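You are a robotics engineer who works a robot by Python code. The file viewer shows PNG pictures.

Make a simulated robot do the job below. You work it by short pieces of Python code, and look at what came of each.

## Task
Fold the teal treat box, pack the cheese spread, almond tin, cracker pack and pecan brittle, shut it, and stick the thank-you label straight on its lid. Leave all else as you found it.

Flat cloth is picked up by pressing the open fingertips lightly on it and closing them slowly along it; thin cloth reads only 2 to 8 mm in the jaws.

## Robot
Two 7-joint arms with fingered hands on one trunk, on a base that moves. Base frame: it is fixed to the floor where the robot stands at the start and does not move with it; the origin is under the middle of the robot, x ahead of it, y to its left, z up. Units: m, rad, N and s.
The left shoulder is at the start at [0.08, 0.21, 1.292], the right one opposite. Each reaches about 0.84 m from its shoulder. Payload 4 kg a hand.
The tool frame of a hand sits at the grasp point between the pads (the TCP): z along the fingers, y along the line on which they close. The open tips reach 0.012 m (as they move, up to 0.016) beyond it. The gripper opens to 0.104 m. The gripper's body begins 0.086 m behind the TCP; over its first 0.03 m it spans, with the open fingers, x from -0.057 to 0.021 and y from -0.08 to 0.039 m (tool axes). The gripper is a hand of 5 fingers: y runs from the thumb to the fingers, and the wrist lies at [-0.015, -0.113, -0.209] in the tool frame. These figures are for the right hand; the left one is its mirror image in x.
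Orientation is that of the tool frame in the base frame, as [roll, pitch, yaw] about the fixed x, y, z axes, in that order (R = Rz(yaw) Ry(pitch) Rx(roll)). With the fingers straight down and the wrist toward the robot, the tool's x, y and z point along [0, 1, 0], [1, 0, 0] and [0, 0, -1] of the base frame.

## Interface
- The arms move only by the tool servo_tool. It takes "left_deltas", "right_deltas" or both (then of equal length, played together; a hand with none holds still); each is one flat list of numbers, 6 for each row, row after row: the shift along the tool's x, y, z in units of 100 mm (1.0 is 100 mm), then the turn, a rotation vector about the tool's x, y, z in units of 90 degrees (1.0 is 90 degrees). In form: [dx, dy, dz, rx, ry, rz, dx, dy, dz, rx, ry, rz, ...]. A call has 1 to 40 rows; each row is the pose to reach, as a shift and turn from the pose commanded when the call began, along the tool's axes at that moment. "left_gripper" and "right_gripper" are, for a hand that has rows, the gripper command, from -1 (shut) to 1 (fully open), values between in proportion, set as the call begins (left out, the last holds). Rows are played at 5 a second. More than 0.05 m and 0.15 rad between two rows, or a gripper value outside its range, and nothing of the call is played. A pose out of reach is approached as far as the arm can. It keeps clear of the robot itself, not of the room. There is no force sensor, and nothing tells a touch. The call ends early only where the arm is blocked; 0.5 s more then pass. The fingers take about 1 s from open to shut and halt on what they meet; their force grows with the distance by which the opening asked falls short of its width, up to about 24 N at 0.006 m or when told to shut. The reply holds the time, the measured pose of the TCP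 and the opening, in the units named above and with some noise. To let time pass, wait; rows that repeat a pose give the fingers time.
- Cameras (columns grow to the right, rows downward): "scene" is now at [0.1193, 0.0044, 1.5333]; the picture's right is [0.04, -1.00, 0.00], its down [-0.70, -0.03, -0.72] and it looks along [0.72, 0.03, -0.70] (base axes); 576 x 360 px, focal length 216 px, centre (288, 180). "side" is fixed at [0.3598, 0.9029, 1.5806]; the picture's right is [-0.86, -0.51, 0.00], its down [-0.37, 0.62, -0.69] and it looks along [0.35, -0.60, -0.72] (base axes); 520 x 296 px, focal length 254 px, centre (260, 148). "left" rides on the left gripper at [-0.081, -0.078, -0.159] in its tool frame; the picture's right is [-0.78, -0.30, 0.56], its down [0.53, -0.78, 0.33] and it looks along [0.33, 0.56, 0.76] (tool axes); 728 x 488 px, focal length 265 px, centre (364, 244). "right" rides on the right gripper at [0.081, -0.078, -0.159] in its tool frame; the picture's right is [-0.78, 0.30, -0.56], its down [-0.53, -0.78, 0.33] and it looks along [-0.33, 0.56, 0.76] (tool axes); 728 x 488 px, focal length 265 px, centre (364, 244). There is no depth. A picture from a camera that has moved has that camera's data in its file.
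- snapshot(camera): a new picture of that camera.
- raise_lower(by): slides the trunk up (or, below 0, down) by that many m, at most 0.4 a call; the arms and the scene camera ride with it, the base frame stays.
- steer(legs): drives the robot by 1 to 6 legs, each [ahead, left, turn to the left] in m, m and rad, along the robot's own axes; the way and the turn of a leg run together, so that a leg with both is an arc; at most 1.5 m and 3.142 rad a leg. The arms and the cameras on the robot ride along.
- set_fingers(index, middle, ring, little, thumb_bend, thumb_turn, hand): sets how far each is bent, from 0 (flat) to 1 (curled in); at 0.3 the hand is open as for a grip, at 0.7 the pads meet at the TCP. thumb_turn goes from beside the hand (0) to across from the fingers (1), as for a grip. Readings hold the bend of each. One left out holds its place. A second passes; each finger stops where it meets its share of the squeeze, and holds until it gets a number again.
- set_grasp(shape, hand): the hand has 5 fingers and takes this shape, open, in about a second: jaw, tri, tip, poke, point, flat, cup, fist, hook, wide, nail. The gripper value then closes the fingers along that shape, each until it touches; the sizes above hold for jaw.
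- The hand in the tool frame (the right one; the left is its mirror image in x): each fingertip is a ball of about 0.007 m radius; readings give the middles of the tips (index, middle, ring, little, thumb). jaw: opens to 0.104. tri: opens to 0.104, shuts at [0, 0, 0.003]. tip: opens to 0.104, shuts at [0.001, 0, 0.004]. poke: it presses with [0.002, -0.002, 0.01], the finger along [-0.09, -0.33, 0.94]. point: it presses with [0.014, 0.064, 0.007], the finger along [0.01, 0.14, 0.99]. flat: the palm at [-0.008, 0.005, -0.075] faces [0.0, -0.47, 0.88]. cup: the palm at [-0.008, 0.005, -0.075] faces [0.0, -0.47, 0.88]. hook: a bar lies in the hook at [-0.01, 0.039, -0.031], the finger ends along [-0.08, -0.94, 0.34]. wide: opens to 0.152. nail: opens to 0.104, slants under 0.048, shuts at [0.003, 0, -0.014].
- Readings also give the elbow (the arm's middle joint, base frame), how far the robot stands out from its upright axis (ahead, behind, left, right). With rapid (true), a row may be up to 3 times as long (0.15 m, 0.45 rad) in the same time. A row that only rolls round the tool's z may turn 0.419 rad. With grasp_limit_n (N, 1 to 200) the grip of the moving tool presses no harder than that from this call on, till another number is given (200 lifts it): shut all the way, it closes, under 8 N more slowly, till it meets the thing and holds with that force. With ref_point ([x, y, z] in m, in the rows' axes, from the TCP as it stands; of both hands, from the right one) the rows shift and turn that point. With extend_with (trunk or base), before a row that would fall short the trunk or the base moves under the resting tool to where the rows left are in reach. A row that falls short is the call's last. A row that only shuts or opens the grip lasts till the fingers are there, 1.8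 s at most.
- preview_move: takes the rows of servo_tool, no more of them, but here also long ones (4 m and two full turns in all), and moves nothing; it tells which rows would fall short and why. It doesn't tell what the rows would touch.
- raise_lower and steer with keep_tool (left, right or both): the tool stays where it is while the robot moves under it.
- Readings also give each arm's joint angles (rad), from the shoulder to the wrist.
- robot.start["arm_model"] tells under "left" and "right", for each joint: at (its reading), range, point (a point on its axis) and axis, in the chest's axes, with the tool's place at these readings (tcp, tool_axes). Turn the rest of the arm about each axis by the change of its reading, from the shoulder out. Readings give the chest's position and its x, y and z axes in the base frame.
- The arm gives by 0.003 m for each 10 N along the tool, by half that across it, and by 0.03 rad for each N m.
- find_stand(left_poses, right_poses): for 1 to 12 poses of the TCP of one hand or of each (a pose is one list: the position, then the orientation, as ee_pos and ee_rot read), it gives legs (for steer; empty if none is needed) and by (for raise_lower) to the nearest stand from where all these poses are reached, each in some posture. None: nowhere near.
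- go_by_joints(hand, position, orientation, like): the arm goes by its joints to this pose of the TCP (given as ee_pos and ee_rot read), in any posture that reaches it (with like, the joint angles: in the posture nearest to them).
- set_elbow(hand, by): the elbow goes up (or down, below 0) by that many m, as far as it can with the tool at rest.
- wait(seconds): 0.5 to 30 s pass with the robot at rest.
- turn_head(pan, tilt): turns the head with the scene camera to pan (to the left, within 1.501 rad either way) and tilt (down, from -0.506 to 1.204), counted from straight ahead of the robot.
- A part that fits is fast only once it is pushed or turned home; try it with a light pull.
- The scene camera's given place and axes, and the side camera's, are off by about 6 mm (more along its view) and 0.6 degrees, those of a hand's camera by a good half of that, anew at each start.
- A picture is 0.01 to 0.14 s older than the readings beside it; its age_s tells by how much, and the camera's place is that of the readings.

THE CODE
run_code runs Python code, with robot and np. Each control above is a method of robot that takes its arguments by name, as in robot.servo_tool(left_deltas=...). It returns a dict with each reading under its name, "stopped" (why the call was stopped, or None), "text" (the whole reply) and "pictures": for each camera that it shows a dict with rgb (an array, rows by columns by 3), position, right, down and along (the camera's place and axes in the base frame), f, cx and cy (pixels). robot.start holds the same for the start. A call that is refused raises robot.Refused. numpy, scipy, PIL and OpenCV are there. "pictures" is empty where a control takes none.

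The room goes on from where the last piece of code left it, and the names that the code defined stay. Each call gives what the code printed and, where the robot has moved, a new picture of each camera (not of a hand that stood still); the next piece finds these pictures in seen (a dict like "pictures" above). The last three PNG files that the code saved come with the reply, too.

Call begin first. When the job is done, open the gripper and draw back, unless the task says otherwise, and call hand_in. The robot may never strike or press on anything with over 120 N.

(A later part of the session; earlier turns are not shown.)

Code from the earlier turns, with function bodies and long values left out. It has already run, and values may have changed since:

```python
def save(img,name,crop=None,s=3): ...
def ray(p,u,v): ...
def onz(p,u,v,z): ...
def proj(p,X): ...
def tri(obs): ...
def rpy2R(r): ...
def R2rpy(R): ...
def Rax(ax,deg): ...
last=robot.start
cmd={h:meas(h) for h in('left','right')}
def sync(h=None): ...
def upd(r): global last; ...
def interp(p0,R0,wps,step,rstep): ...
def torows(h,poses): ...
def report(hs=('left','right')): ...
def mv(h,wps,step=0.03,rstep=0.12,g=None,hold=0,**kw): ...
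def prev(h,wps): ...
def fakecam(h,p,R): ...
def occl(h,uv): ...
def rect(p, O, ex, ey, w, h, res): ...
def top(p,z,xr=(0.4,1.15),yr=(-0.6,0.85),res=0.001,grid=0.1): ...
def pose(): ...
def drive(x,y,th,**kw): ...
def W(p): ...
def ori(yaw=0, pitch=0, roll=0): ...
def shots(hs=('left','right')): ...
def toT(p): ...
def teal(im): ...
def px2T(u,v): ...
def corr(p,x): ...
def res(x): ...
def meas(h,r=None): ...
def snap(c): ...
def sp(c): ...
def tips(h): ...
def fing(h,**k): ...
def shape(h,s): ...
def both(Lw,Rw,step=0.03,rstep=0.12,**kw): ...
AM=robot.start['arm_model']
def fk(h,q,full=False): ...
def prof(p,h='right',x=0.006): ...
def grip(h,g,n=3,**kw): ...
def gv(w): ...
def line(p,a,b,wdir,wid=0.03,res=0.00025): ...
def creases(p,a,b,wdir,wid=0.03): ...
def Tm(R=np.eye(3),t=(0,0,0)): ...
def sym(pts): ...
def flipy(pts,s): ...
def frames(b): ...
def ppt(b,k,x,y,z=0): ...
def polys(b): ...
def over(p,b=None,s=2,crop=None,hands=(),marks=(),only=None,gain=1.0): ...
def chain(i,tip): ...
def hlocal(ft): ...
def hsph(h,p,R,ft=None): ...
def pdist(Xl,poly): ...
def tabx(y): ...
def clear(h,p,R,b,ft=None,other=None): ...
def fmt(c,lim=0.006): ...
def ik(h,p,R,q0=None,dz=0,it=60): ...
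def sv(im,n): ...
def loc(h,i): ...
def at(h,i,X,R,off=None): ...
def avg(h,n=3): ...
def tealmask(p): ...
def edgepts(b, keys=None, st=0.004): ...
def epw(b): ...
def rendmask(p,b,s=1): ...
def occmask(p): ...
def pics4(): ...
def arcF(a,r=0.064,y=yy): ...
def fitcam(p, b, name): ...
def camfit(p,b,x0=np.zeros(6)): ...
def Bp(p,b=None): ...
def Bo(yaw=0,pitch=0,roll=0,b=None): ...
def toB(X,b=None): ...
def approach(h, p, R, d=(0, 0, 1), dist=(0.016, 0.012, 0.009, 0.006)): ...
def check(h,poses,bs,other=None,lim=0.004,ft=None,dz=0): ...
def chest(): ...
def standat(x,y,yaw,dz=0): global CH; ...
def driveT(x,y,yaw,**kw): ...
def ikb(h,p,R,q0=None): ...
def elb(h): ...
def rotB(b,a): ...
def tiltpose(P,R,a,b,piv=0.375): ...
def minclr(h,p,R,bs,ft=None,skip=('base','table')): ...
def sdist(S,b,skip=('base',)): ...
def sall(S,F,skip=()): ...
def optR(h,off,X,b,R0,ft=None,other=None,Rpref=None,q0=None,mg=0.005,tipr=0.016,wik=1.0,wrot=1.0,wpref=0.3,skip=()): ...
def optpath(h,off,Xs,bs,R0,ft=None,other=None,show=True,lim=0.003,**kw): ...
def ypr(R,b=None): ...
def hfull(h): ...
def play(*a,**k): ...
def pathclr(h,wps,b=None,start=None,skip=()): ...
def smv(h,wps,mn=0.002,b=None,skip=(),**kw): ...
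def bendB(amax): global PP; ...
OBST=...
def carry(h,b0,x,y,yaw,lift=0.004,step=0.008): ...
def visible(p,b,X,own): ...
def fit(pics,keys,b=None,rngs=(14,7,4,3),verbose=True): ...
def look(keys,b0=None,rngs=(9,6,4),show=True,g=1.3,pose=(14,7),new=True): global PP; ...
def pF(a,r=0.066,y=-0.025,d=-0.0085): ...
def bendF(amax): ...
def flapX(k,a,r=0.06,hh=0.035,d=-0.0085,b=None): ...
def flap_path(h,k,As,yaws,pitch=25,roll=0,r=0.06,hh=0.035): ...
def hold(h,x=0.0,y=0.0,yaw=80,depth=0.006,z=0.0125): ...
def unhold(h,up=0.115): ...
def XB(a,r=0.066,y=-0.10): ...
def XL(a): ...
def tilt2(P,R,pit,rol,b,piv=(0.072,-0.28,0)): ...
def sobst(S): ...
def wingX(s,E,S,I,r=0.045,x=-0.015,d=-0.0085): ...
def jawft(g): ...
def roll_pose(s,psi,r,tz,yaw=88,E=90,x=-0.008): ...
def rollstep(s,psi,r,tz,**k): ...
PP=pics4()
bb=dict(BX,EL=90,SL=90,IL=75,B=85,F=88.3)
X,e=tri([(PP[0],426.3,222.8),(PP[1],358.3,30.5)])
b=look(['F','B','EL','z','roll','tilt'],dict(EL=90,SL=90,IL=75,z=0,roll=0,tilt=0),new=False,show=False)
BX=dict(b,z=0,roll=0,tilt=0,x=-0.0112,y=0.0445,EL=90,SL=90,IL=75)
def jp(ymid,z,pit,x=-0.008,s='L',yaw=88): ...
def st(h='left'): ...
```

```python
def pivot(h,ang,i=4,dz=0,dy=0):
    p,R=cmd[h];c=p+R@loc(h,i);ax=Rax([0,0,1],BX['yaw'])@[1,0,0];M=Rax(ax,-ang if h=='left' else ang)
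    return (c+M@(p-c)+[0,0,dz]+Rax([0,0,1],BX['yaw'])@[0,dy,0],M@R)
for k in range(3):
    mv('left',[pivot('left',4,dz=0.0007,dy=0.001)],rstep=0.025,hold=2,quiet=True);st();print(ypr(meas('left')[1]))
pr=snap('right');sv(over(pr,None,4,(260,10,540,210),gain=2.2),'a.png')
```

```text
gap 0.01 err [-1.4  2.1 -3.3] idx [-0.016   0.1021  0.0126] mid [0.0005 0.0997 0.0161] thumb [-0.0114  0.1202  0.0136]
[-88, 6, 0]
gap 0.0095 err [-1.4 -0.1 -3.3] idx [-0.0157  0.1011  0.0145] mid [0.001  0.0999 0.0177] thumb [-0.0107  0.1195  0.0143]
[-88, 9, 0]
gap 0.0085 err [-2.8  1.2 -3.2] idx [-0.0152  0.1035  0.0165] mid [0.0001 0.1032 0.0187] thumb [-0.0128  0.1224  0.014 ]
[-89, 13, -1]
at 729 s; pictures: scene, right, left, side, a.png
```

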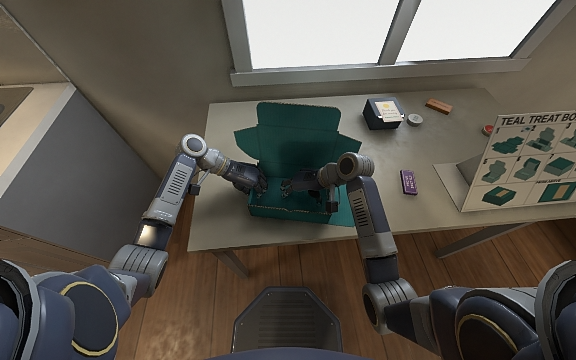

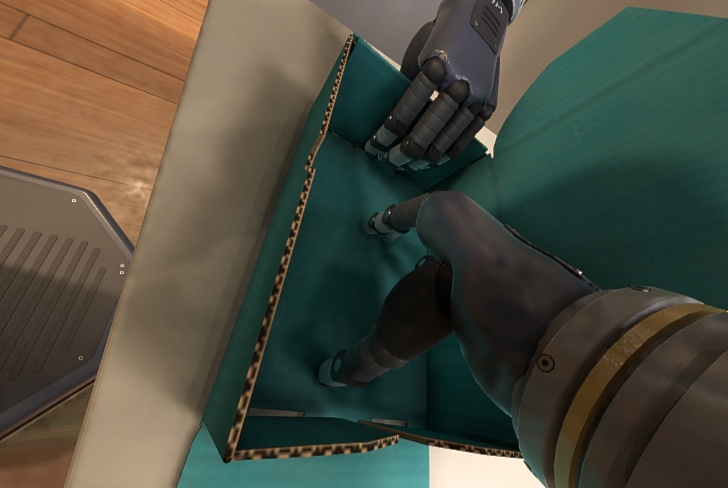

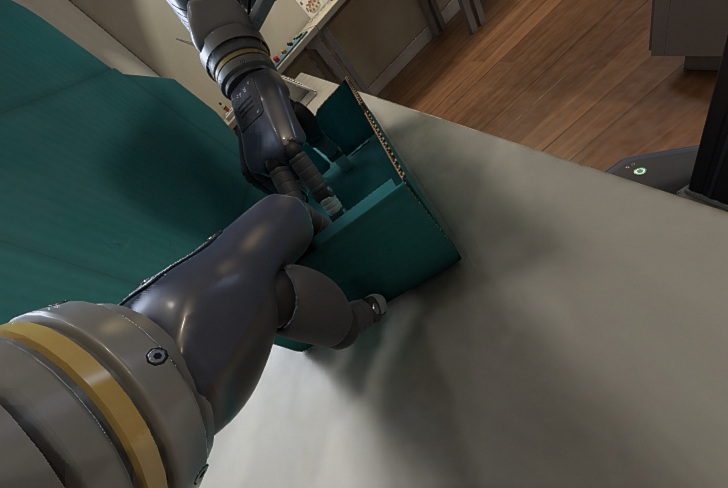

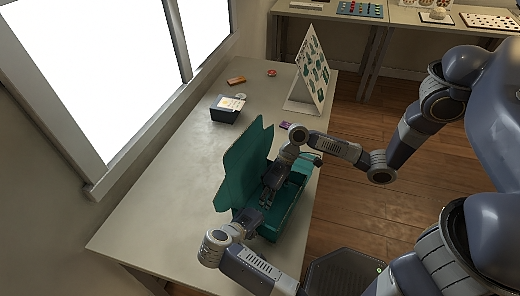

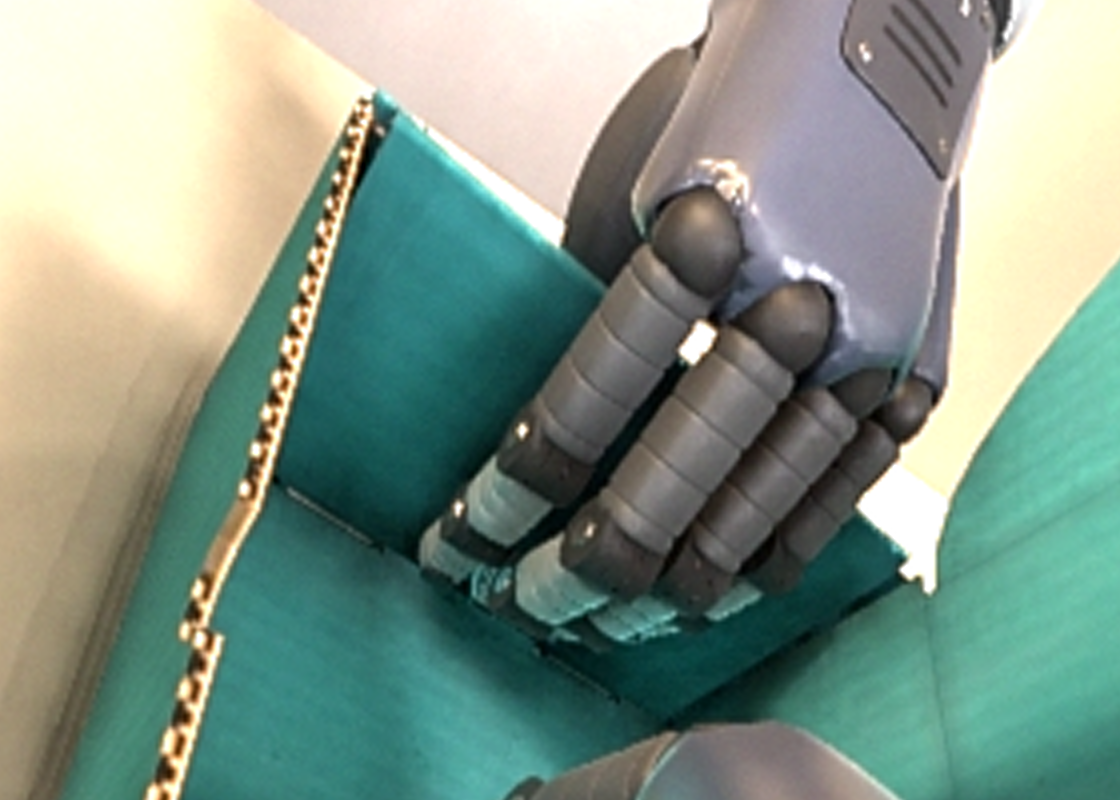

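```python
mv('left',[pivot('left',-9,dz=-0.002,dy=-0.002)],rstep=0.04,hold=2,quiet=True);st()
grip('left',gv(0.045),5)
p,R=cmd['left'];mv('left',[(p+[0,0,0.09],R),(Bp((-0.04,0.20,0.13)),Bo(-70,0,0))],step=0.012)
BX=look(['F','B','EL'],dict(EL=90,SL=90,IL=90,y=BX['y']-0.005))
sv(np.hstack([over(PP[1],None,4,(280,10,520,210),gain=2.4),over(PP[0],None,2,(300,0,620,400),gain=1.5)]),'a.png')
```

```text
gap 0.007 err [-1.8  2.  -1.8] idx [-0.0149  0.1016  0.0131] mid [0.0019 0.1017 0.0169] thumb [-0.0104  0.1208  0.0141]
left pos [-0.0111  0.2496  0.1284] err mm [-2.7  1.1 -1.6] rot err deg [ 0.1 -0.2 -0.2] gap 0.0447
fit x=-7.3(0.2) y=39.1(0.3) yaw=-9.7(0.1) F=88.1(0.3) B=85.7(0.2) EL=90.4(0.6) n [403, 350, 461, 363] med 0.56
at 739 s; pictures: scene, left, side, b.png, a.png
```

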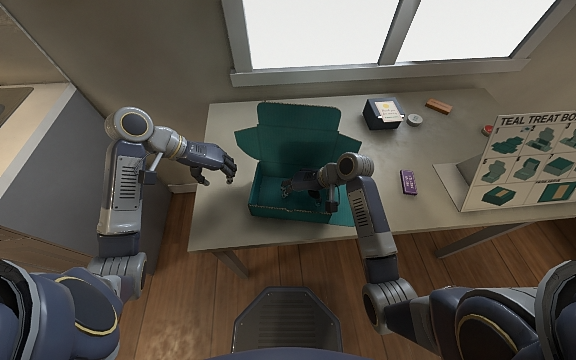

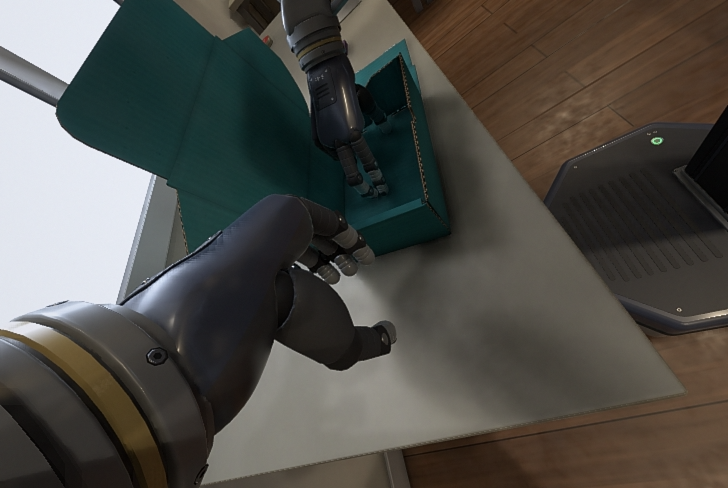

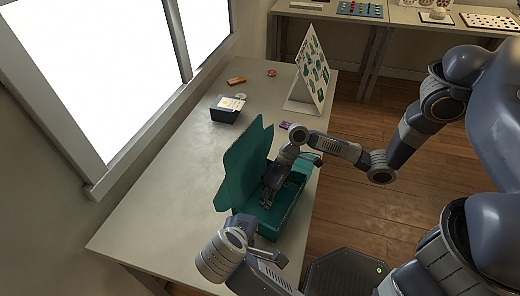

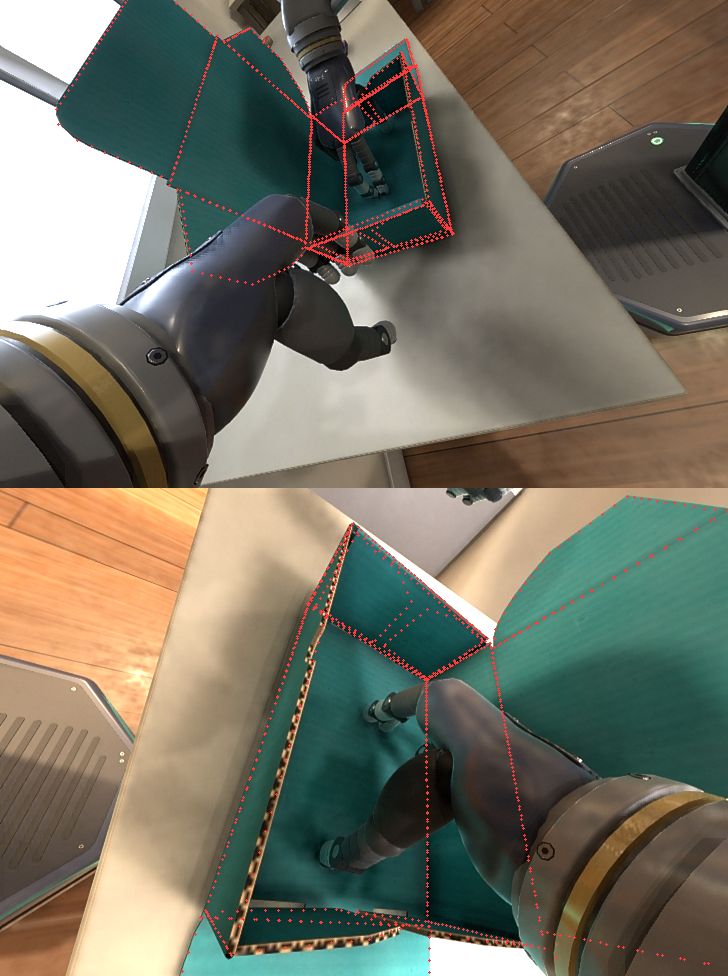

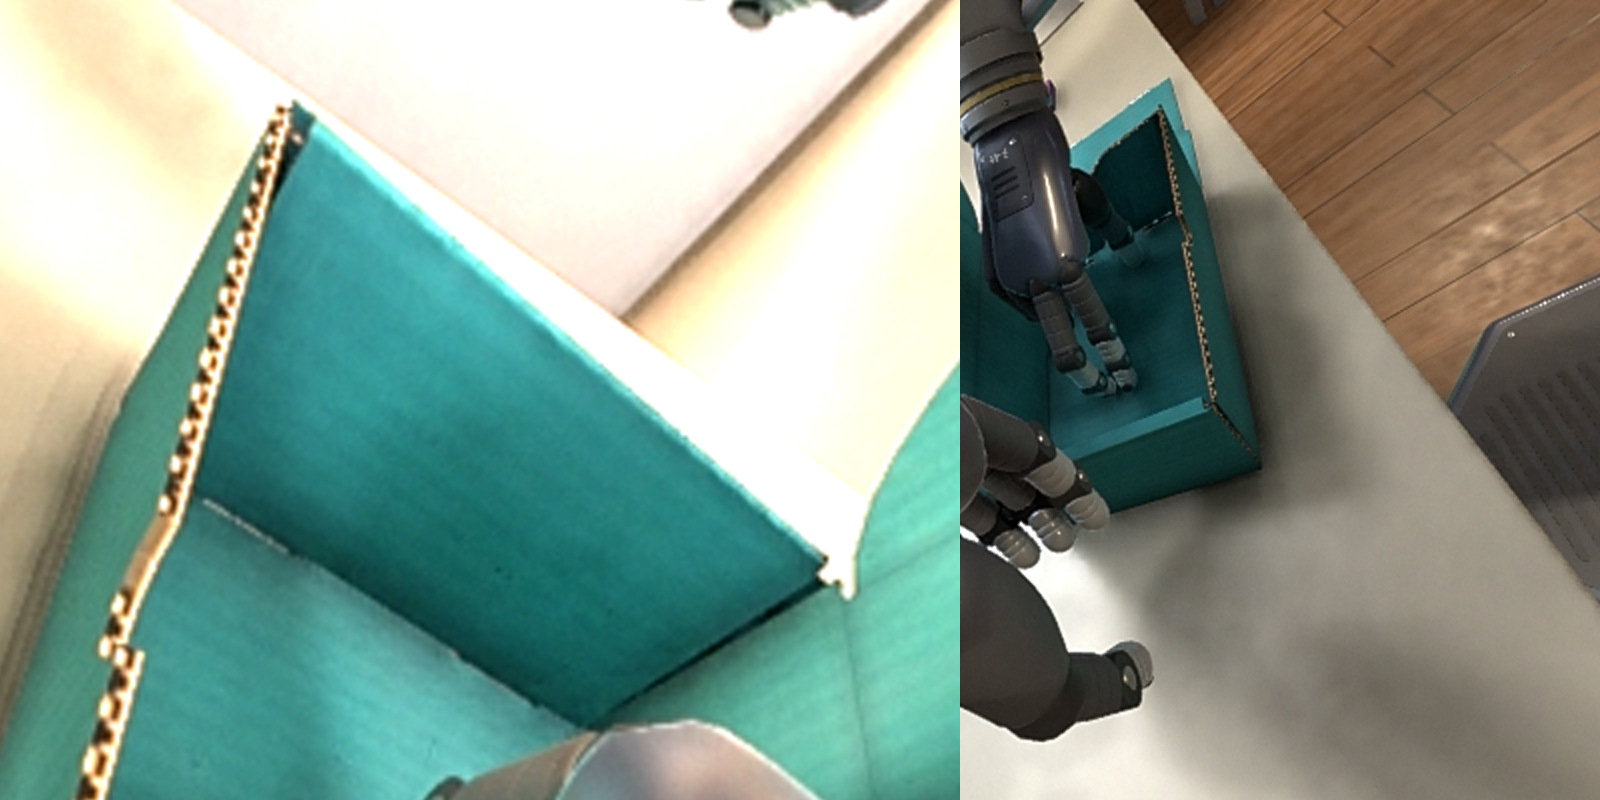

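```python
def seat(s):
    h='left' if s=='L' else 'right';sg=1 if s=='L' else -1
    R=Bo(-sg*85,0,0);X=Bp((0.005,sg*0.1145,0.0905))
    p,_=at(h,1,X,R)
    smv(h,[(p+[0,0,0.03],R)],step=0.015,quiet=True);approach(h,p,R,dist=(0.012,0.008,0.005))
    for dz in (0,-0.002,-0.004,-0.006):
        mv(h,[(p+[0,0,dz],R)],step=0.002,hold=1,quiet=True);print(dz,toB(tips(h)[1]).round(4),((meas(h)[0]-cmd[h][0])*1000).round(1))
    mv(h,[(p+[0,0,0.03],R)],step=0.008,quiet=True)
grip('left',1.0,5)
seat('L')
pr=snap('right');sv(over(pr,None,4,(280,10,520,210),gain=2.4),'a.png')
```

```text
left bias mm [-2.5  2.2 -1.3] sd [1.1 0.4 0.3]
0 [0.0059 0.1132 0.0904] [ 0.6 -1.5 -0. ]
-0.002 [0.006  0.113  0.0891] [ 0.6 -1.7  0.7]
-0.004 [0.006  0.113  0.0878] [ 0.8 -1.6  1.2]
-0.006 [0.0061 0.1125 0.0868] [ 1.1 -1.3  1.9]
at 751 s; pictures: scene, left, side, a.png
```

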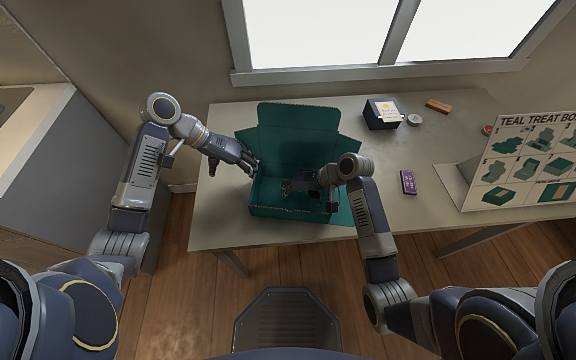

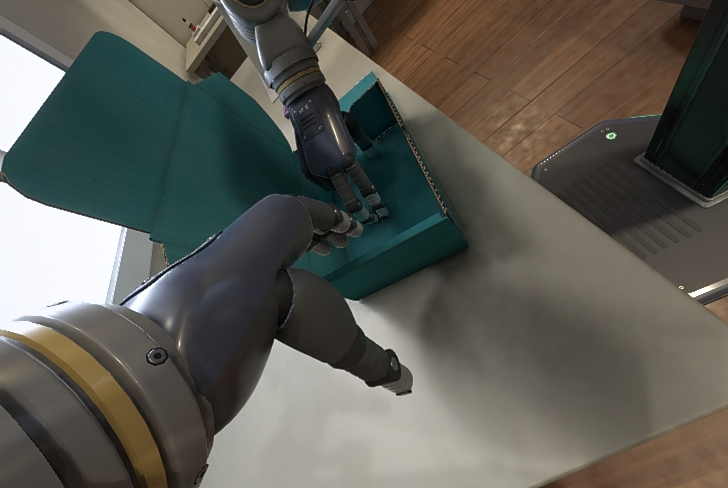

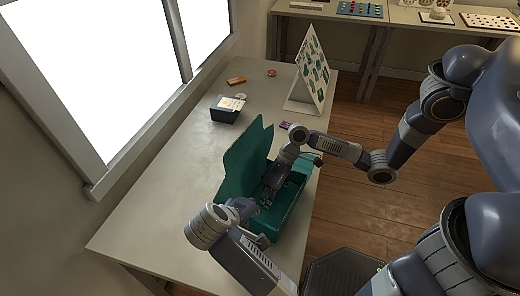

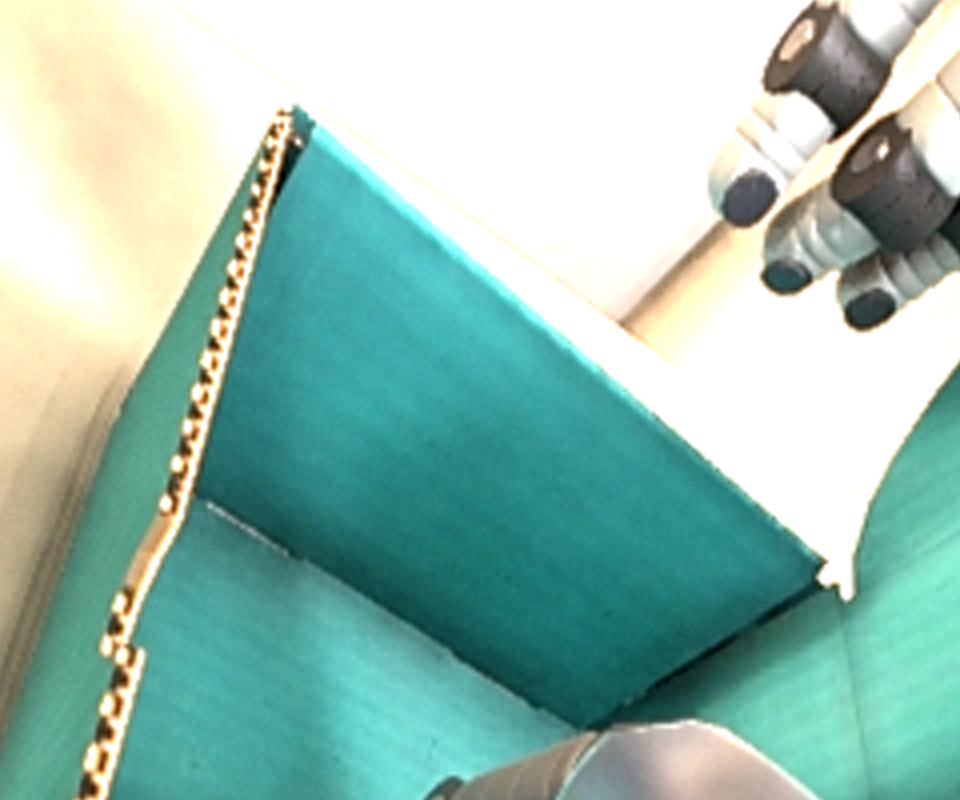

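```python
smv('left',[(Bp((-0.06,0.20,0.14)),Bo(-45,0,0))],step=0.02,quiet=True)
unhold('right')
smv('right',[(Bp((-0.08,-0.22,0.14)),Bo(55,10,0))],step=0.02,quiet=True)
shape('right','flat');upd(robot.wait(seconds=2));grip('left',gv(0.05),4)
BX=look(['F','B','FR','BR'],show=False)
smv('right',[at('right',1,Bp((-0.07,-0.325,0.07)),Bo(68,18,0))],step=0.02)
print(last['right_joint angles'],elb('right'))
Rg=Bo(-2,0,0);Pg=Bp((-0.0785,-0.04,0.056))
smv('left',[(Bp((-0.08,0.08,0.14)),Rg),(Pg+[0,0,0.08],Rg),(Pg,Rg)],step=0.018)
grip('left',-1,5,grasp_limit_n=18)
mv('left',[tilt2(Pg,Rg,a,0,BX) for a in (7,14,21)],step=0.006)
c=tilt2(Bp((0,0,0)),Rg,21,0,BX)[0]
PP=pics4()
bl=fit(PP,['x','y','yaw','z','tilt'],dict(BX,x=c[0],y=c[1],z=c[2],tilt=21,roll=0),rngs=(25,14,7))
bl=fit(PP,['x','y','yaw','z','tilt','roll','F','B'],bl,rngs=(9,6,4))
sv(np.vstack([over(PP[0],bl,1,gain=1.3),over(PP[1],bl,1,gain=1.5)]),'b.png');print(polys(bl)['IR'])
```

```text
fit x=-7.3(0.3) y=38.4(0.4) yaw=-9.8(0.1) F=88.6(0.6) B=85.3(0.2) FR=90.7(1.9) BR=92.2(1.1) n [416, 589, 580, 391] med 0.48
right pos [-0.1912 -0.3456  0.0191] err mm [-0.3 -1.4  0.7] rot err deg [-0.   0.2  0. ] gap 0.0003
[1.733, 0.445, -0.773, 1.314, 1.229, -2.011, -1.808] [-0.4258 -0.2451  0.14  ]
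left pos [-0.0911  0.0089  0.0557] err mm [ 0.5 -3.4 -0.3] rot err deg [ 0.4  0.3 -0.1] gap 0.0496
left pos [-0.0613  0.0042  0.1069] err mm [ 0.6 -3.1  0.7] rot err deg [ 0.3  0.2 -0.5] gap 0.0002
fit x=-5.9(0.4) y=41.0(0.4) yaw=-6.2(0.1) z=28.9(0.4) tilt=20.9(0.2) n [292, 127, 347, 339] med 0.3
fit x=-5.5(0.5) y=40.8(0.4) yaw=-6.4(0.2) z=28.4(0.6) tilt=20.7(0.3) roll=-0.2(0.2) F=88.8(0.7) B=85.6(0.4) n [294, 119, 359, 341] med 0.29
[[ 0.0401 -0.1704  0.004 ]
 [ 0.0293 -0.2457  0.0052]
 [-0.1026 -0.2308  0.0554]
 [-0.0965 -0.155   0.0561]]
at 778 s; pictures: scene, right, left, side, b.png
```

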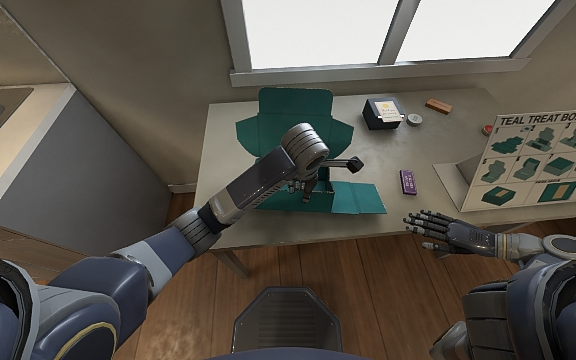

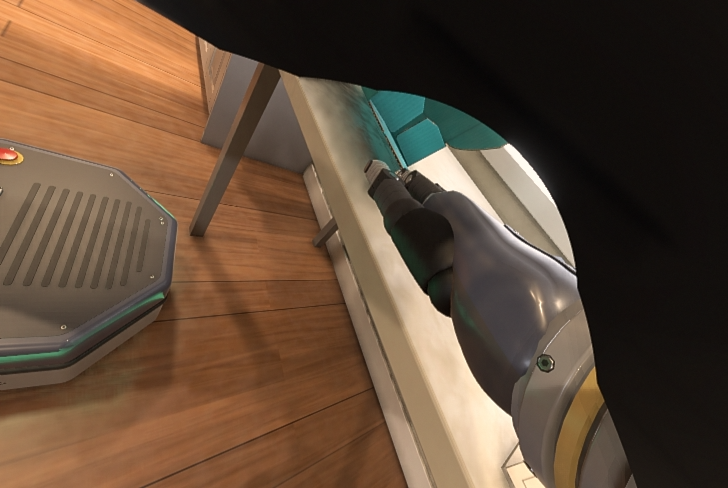

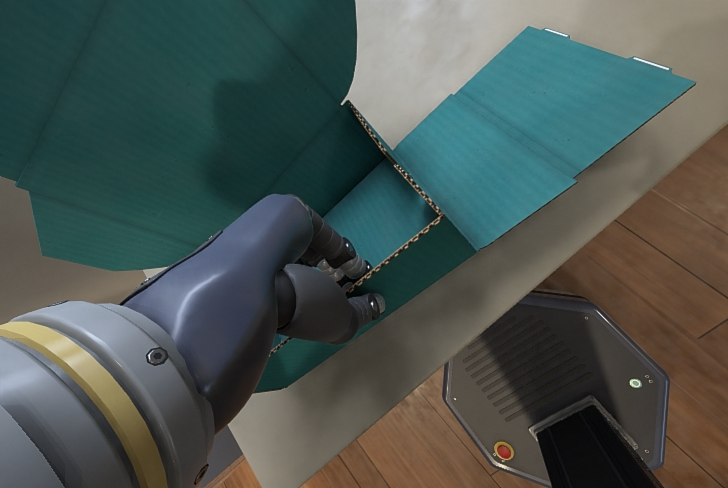

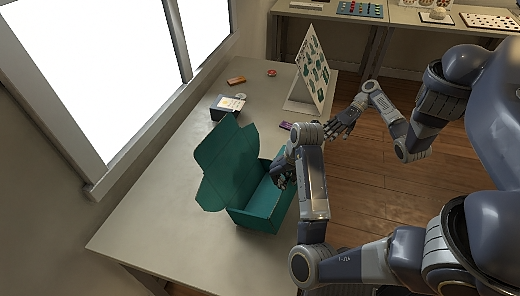

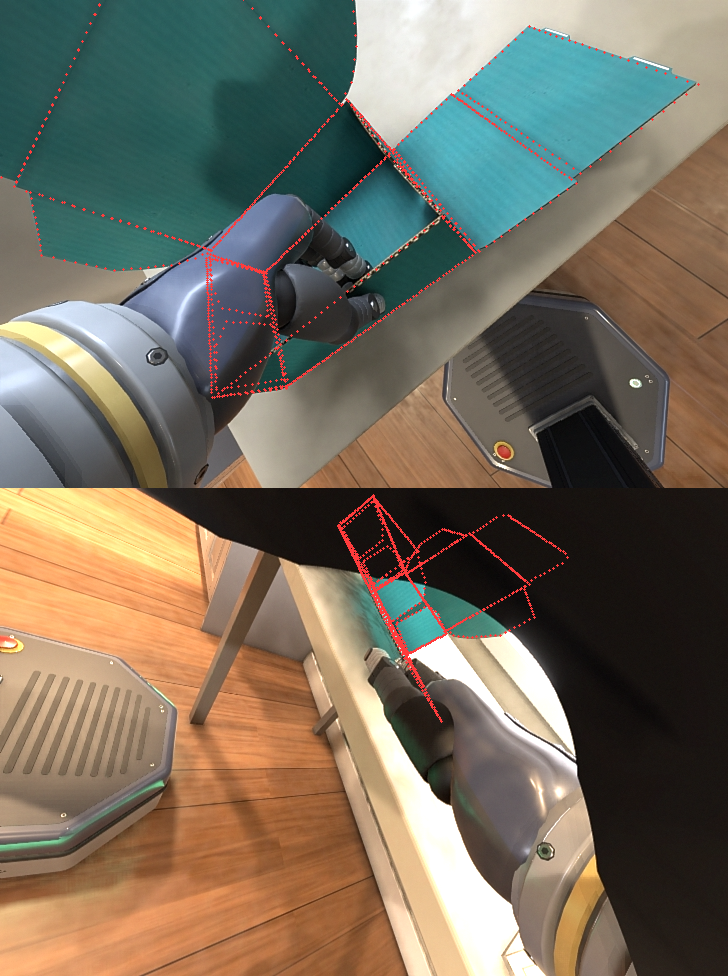

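```python
import inspect
print(BX); print(bl)
report()
```

```text
{'x': -0.007347107492205647, 'y': 0.03835963923301748, 'yaw': -9.841096915830885, 'F': 88.56769754193867, 'B': 85.31886465632326, 'Lid': 1.3661208561010478, 'T': 0, 'DL': 1.8383898568168373, 'DR': -0.3089055032875072, 'BL': 90.49000193750386, 'BR': 92.23850420743726, 'FR': 90.65558233770723, 'FL': 90, 'EL': 90.39373336618941, 'SL': 90, 'IL': 90, 'ER': 0, 'SR': 0, 'IR': 0, 'z': 0, 'tilt': 0, 'roll': 0}
{'x': -0.00554537256478466, 'y': 0.040751800815191634, 'yaw': -6.431497279670696, 'F': 88.76216782406378, 'B': 85.608547969009, 'Lid': 1.3661208561010478, 'T': 0, 'DL': 1.8383898568168373, 'DR': -0.3089055032875072, 'BL': 90.49000193750386, 'BR': 92.23850420743726, 'FR': 90.65558233770723, 'FL': 90, 'EL': 90.39373336618941, 'SL': 90, 'IL': 90, 'ER': 0, 'SR': 0, 'IR': 0, 'z': 0.02841693513182527, 'tilt': 20.738790886710717, 'roll': -0.1918487697498834}
left pos [-0.0613  0.0042  0.1069] err mm [ 0.6 -3.1  0.7] rot err deg [ 0.3  0.2 -0.5] gap 0.0002
right pos [-0.1912 -0.3458  0.0188] err mm [-0.2 -1.6  0.4] rot err deg [-0.   0.2 -0.1] gap 0.0003
at 778 s; pictures: none, as the robot has not moved
```

```python
PP=pics4()
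sv(np.vstack([over(PP[0],bl,1),over(PP[1],bl,1)]),'b.png')
sv(over(PP[2],bl,2),'c.png')
sv(over(PP[3],bl,2),'d.png')
```

```text
at 778 s; pictures: b.png, c.png, d.png
```

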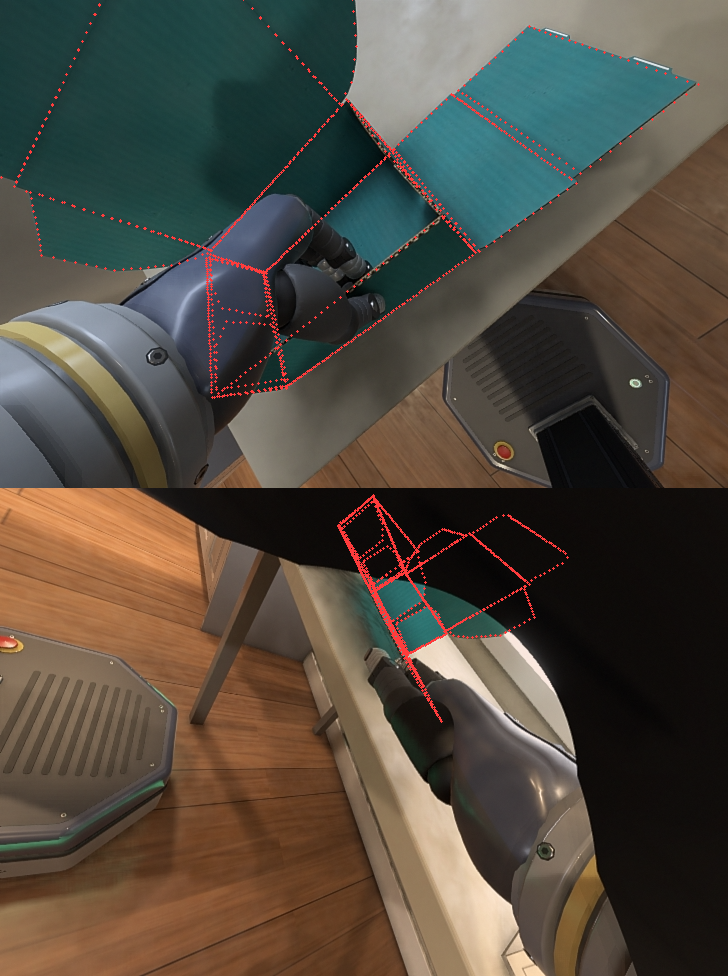

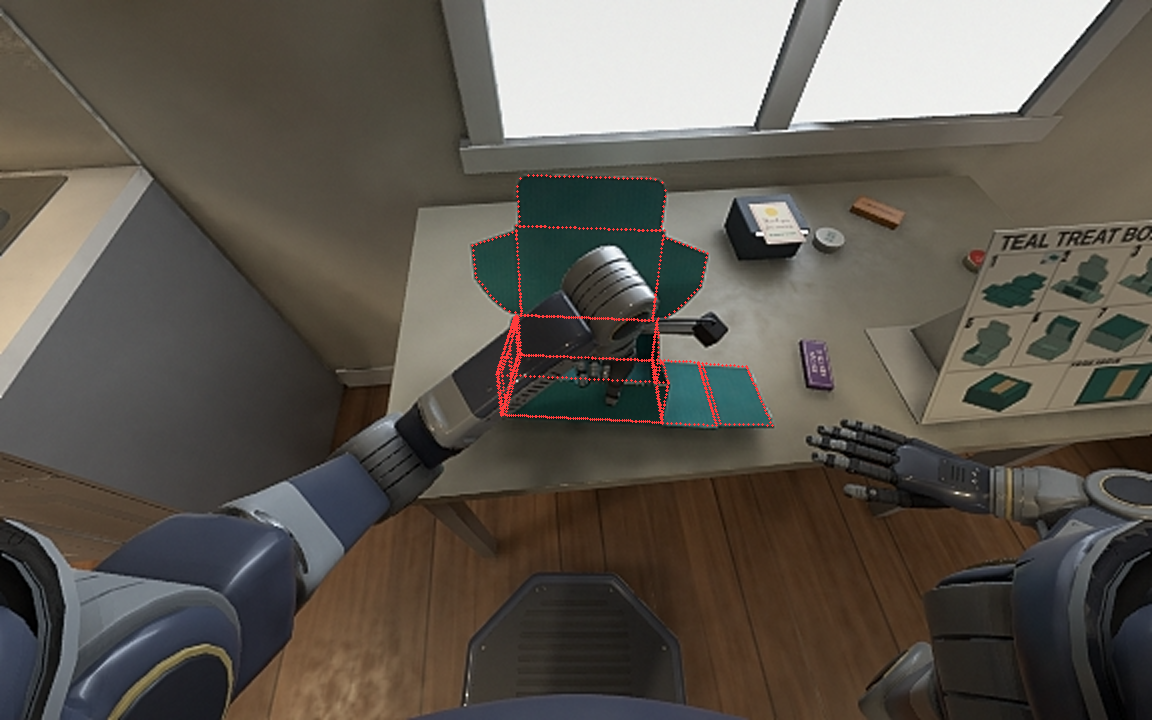

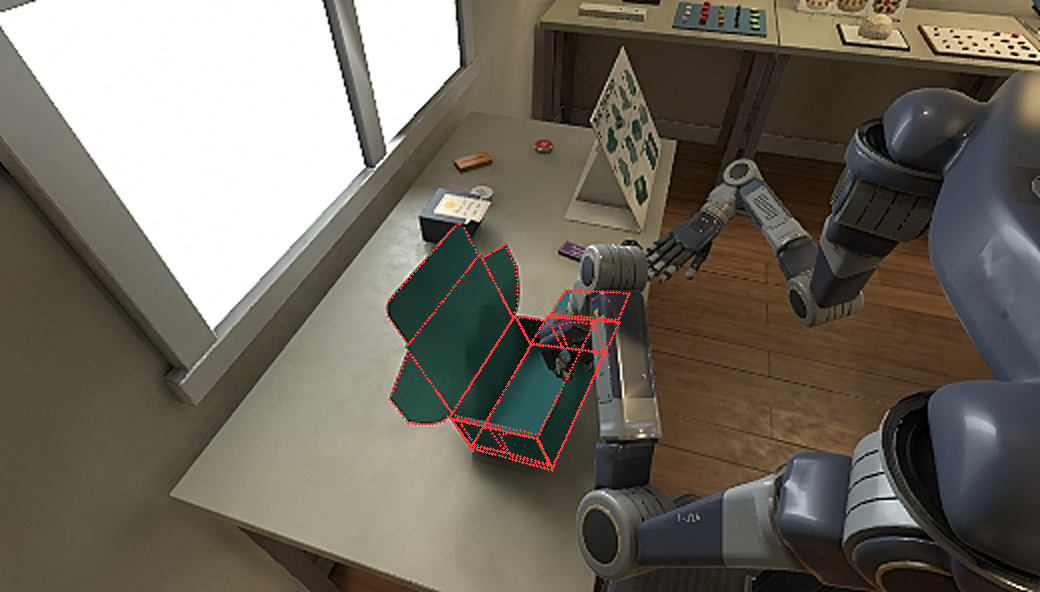

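```python
print(np.array(last['right_fingertips']).round(3))
print('tips T',tips('right').round(3))
for yaw in (45,55,62,70):
  for pit in (20,):
    R=Bo(yaw,pit,0)
    for X in [(-0.105,-0.265,0.0135),(-0.068,-0.198,0.0125)]:
        p,_=at('right',1,X,R)
        q,e,m=ik('right',p,R)
        print(yaw,pit,p.round(3),q.round(2),'%.3f %.2f'%(e,m),fmt(clear('right',p,R,bl,other=hfull('left')),0.012))
        print('    tips',(np.array(last['right_fingertips'])@R.T+p).round(3).tolist())
print(OBST)
print(AM['right']['range'])
```

```text
[[ 0.01   0.097 -0.024]
 [-0.011  0.106 -0.02 ]
 [-0.032  0.097 -0.024]
 [-0.055  0.076 -0.037]
 [ 0.042  0.056 -0.046]]
tips T [[-0.155 -0.269  0.072]
 [-0.132 -0.272  0.07 ]
 [-0.119 -0.29   0.071]
 [-0.112 -0.323  0.077]
 [-0.206 -0.291  0.08 ]]
45 20 [-0.187 -0.309 -0.041] [ 1.11  0.05  0.2   1.44  0.92 -1.86 -1.87] 0.000 0.14 table/middle3:6 table/ring3:7 table/index3:7
    tips [[-0.125, -0.254, 0.015], [-0.105, -0.265, 0.013], [-0.1, -0.288, 0.014], [-0.107, -0.32, 0.02], [-0.181, -0.254, 0.021]]
45 20 [-0.15  -0.242 -0.042] [ 0.89 -0.13  0.18  1.6   1.   -1.65 -1.75] 0.000 0.35 table/middle3:5 table/ring3:6 table/index3:6 IR/middle1:10 IR/middle2:10 IR/ring2:10 IR/ring1:11 table/little3:11
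    tips [[-0.088, -0.187, 0.014], [-0.068, -0.198, 0.012], [-0.063, -0.221, 0.013], [-0.07, -0.253, 0.019], [-0.144, -0.187, 0.02]]
55 20 [-0.178 -0.323 -0.041] [ 1.3   0.19 -0.08  1.29  0.92 -1.93 -1.93] 0.000 0.08 table/middle3:6 table/ring3:7 table/index3:7
    tips [[-0.127, -0.257, 0.015], [-0.105, -0.265, 0.013], [-0.097, -0.286, 0.014], [-0.098, -0.32, 0.02], [-0.182, -0.267, 0.021]]
55 20 [-0.141 -0.256 -0.042] [ 1.07  0.02 -0.02  1.46  0.95 -1.79 -1.82] 0.000 0.22 table/middle3:5 table/ring3:6 table/index3:6 IR/middle1:8 IR/middle2:8 IR/ring2:8 IR/ring3:10 IR/ring1:11 table/little3:11
    tips [[-0.09, -0.19, 0.014], [-0.068, -0.198, 0.012], [-0.06, -0.219, 0.013], [-0.061, -0.253, 0.019], [-0.145, -0.2, 0.02]]
62 20 [-0.17  -0.331 -0.041] [ 1.43  0.3  -0.33  1.18  0.99 -1.93 -1.96] 0.000 0.08 table/middle3:6 table/ring3:7 table/index3:7
    tips [[-0.128, -0.26, 0.015], [-0.105, -0.265, 0.013], [-0.094, -0.285, 0.014], [-0.091, -0.319, 0.02], [-0.181, -0.277, 0.021]]
62 20 [-0.133 -0.264 -0.042] [ 1.21  0.13 -0.23  1.36  0.97 -1.83 -1.86] 0.000 0.17 table/middle3:5 table/ring3:6 table/index3:6 IR/middle1:7 IR/ring2:7 IR/middle2:7 IR/ring3:9 IR/ring1:10 table/little3:11
    tips [[-0.091, -0.193, 0.014], [-0.068, -0.198, 0.012], [-0.057, -0.218, 0.013], [-0.054, -0.252, 0.019], [-0.144, -0.21, 0.02]]
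70 20 [-0.161 -0.34  -0.041] [ 1.59  0.47 -0.79  1.05  1.23 -1.85 -1.97] 0.000 0.16 table/middle3:6 table/ring3:7 table/index3:7
    tips [[-0.128, -0.263, 0.015], [-0.105, -0.265, 0.013], [-0.091, -0.283, 0.014], [-0.084, -0.316, 0.02], [-0.179, -0.287, 0.021]]
70 20 [-0.124 -0.273 -0.042] [ 1.37  0.27 -0.56  1.23  1.08 -1.83 -1.88] 0.000 0.18 IR/ring2:5 IR/middle2:5 IR/middle1:5 table/middle3:5 table/ring3:6 table/index3:6 IR/ring3:7 IR/ring1:9 IR/little3:10 IR/index1:11 IR/index2:11 table/little3:11
    tips [[-0.091, -0.196, 0.014], [-0.068, -0.198, 0.013], [-0.054, -0.216, 0.013], [-0.047, -0.249, 0.019], [-0.142, -0.22, 0.02]]
[(array([0.55, 0.  , 0.45]), array([0.11, 2.  , 0.34]), 2.2), (array([0.6, 0. , 0. ]), array([0.11, 2.  , 0.34]), 2.2), (array([ 0.005, -0.695,  0.135]), array([0.11 , 0.215, 0.14 ]), 2.2), (array([ 0.335, -0.355,  0.04 ]), array([0.065, 0.065, 0.05 ]), 2.2), (array([ 0.027, -0.366,  0.008]), array([0.05 , 0.028, 0.012]), -8)]
[[-1.8675, 1.8675], [-1.15192, 2.16421], [-2.56563, 2.56563], [0.03491, 2.56563], [-2.86234, 2.86234], [-2.00713, 2.00713], [-3.00197, 3.00197]]
at 778 s; pictures: none, as the robot has not moved
```

```python
R=Bo(62,21,0)
w=[at('right',1,X,R) for X in [(-0.118,-0.285,0.035),(-0.105,-0.265,0.0145),(-0.068,-0.198,0.0130)]]
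prev('right',w)
smv('right',w[:2],b=bl,step=0.012)
print(tips('right').round(4))
smv('right',w[2:],b=bl,step=0.008)
print(tips('right').round(4))
PP=pics4()
sv(np.vstack([over(PP[0],bl,1),over(PP[1],bl,1)]),'b.png')
```

```text
every row is in reach
right fingertips at the last pose, as now bent (base frame): [[0.537, 0.234, 0.814], [0.561, 0.234, 0.813], [0.576, 0.215, 0.814], [0.585, 0.183, 0.819], [0.49, 0.206, 0.821]]
right pos [-0.1702 -0.3309 -0.0422] err mm [-0.4 -0.5 -0.3] rot err deg [-0.1  0.2 -0. ] gap 0.0003
[[-0.128  -0.2604  0.015 ]
 [-0.1052 -0.2654  0.0139]
 [-0.0942 -0.2856  0.0147]
 [-0.0913 -0.3192  0.0194]
 [-0.1813 -0.2773  0.0212]]
right pos [-0.1321 -0.265  -0.0421] err mm [ 0.7 -1.5  1.3] rot err deg [-0.1  0.2 -0. ] gap 0.0003
[[-0.0899 -0.1944  0.0151]
 [-0.0671 -0.1995  0.014 ]
 [-0.056  -0.2197  0.0148]
 [-0.0531 -0.2532  0.0195]
 [-0.1432 -0.2113  0.0213]]
at 783 s; pictures: scene, right, side, b.png
```

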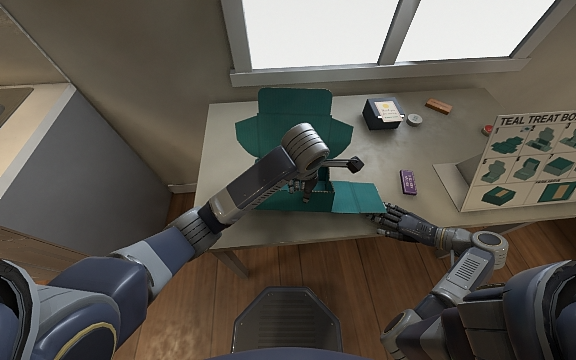

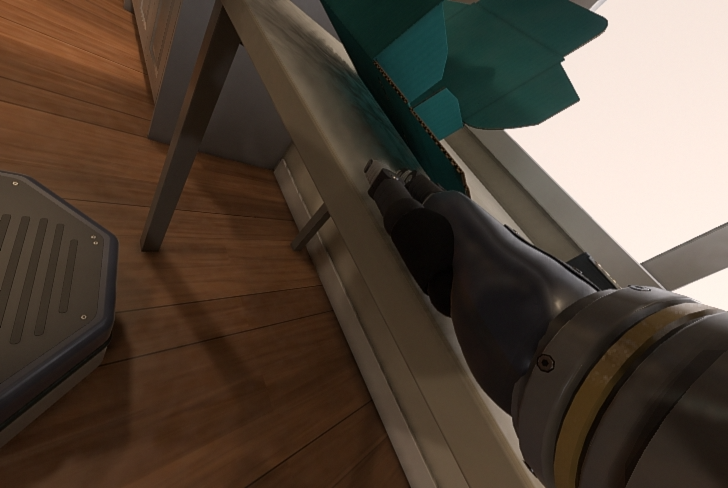

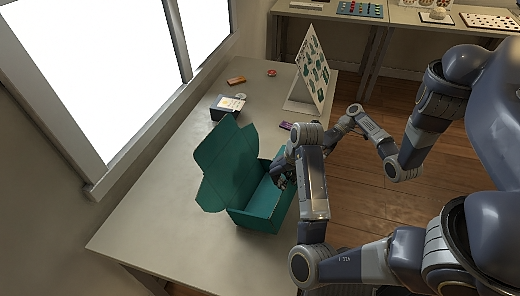

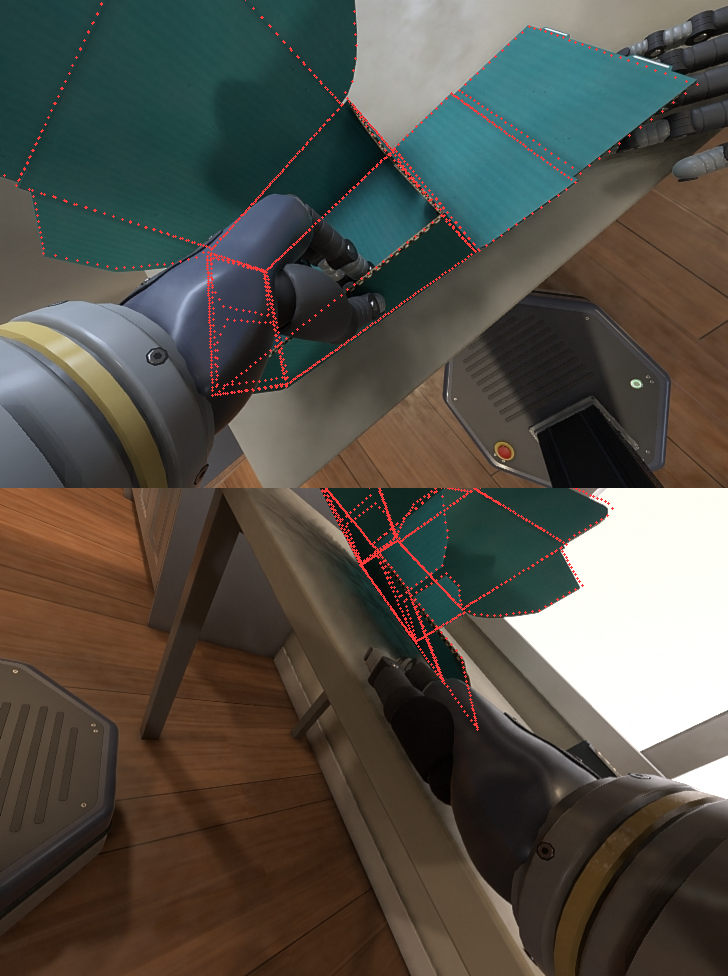

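```python
a=over(PP[1],None,3,crop=(300,0,620,260),gain=2.0);b_=over(PP[1],bl,3,crop=(300,0,620,260),gain=2.0)
sv(np.hstack([a,b_]),'b.png')
```

```text
at 783 s; pictures: b.png
```

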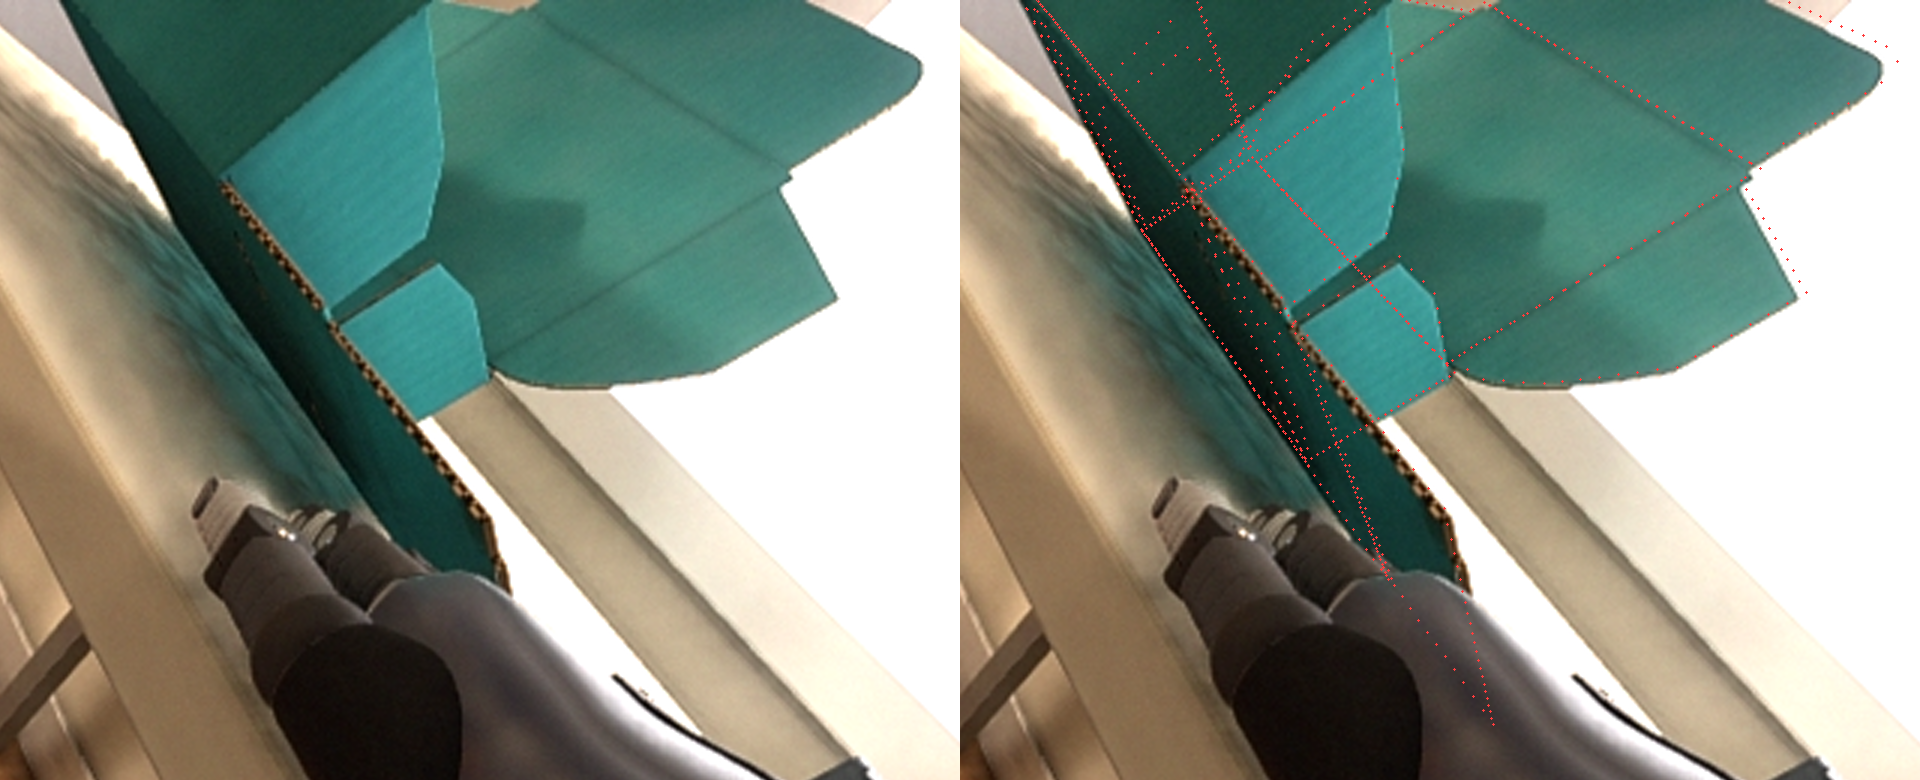

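```python
w=[tilt2(Pg,Rg,a,0,BX) for a in (14,7)]+[(Pg+[0,0,0.010],Rg)]
mv('left',w,step=0.005,rstep=0.03)
grip('left',gv(0.05),n=5)
p,R=cmd['left'];mv('left',[(p+[0,0,0.07],R)],step=0.012)
b=look(['ER','IR','tilt','roll','z'],dict(x=-0.006,y=0.04,yaw=-6.5,ER=10,tilt=0,roll=0,z=0))
print({k:round(v,4) for k,v in b.items()})
```

```text
left pos [-0.0905  0.01    0.0665] err mm [ 1.  -2.3  0.5] rot err deg [ 0.4  0.2 -0. ] gap 0.0002
left pos [-0.0899  0.0125  0.1379] err mm [1.7 0.1 1.9] rot err deg [ 0.4  0.2 -0. ] gap 0.0495
fit x=-14.5(0.4) y=43.9(0.5) yaw=-5.4(0.2) ER=5.7(0.7) IR=6.2(2.2) tilt=0.0(0.1) roll=-1.9(0.1) z=4.9(0.3) n [393, 262, 309, 424] med 0.26
{'x': -0.0145, 'y': 0.0439, 'yaw': -5.3655, 'F': 88.5677, 'B': 85.3189, 'Lid': 1.3661, 'T': 0, 'DL': 1.8384, 'DR': -0.3089, 'BL': 90.49, 'BR': 92.2385, 'FR': 90.6556, 'FL': 90, 'EL': 90.3937, 'SL': 90, 'IL': 90, 'ER': 5.668, 'SR': 0, 'IR': 6.1957, 'z': 0.0049, 'tilt': 0.0465, 'roll': -1.8866}
at 791 s; pictures: scene, left, side, b.png
```

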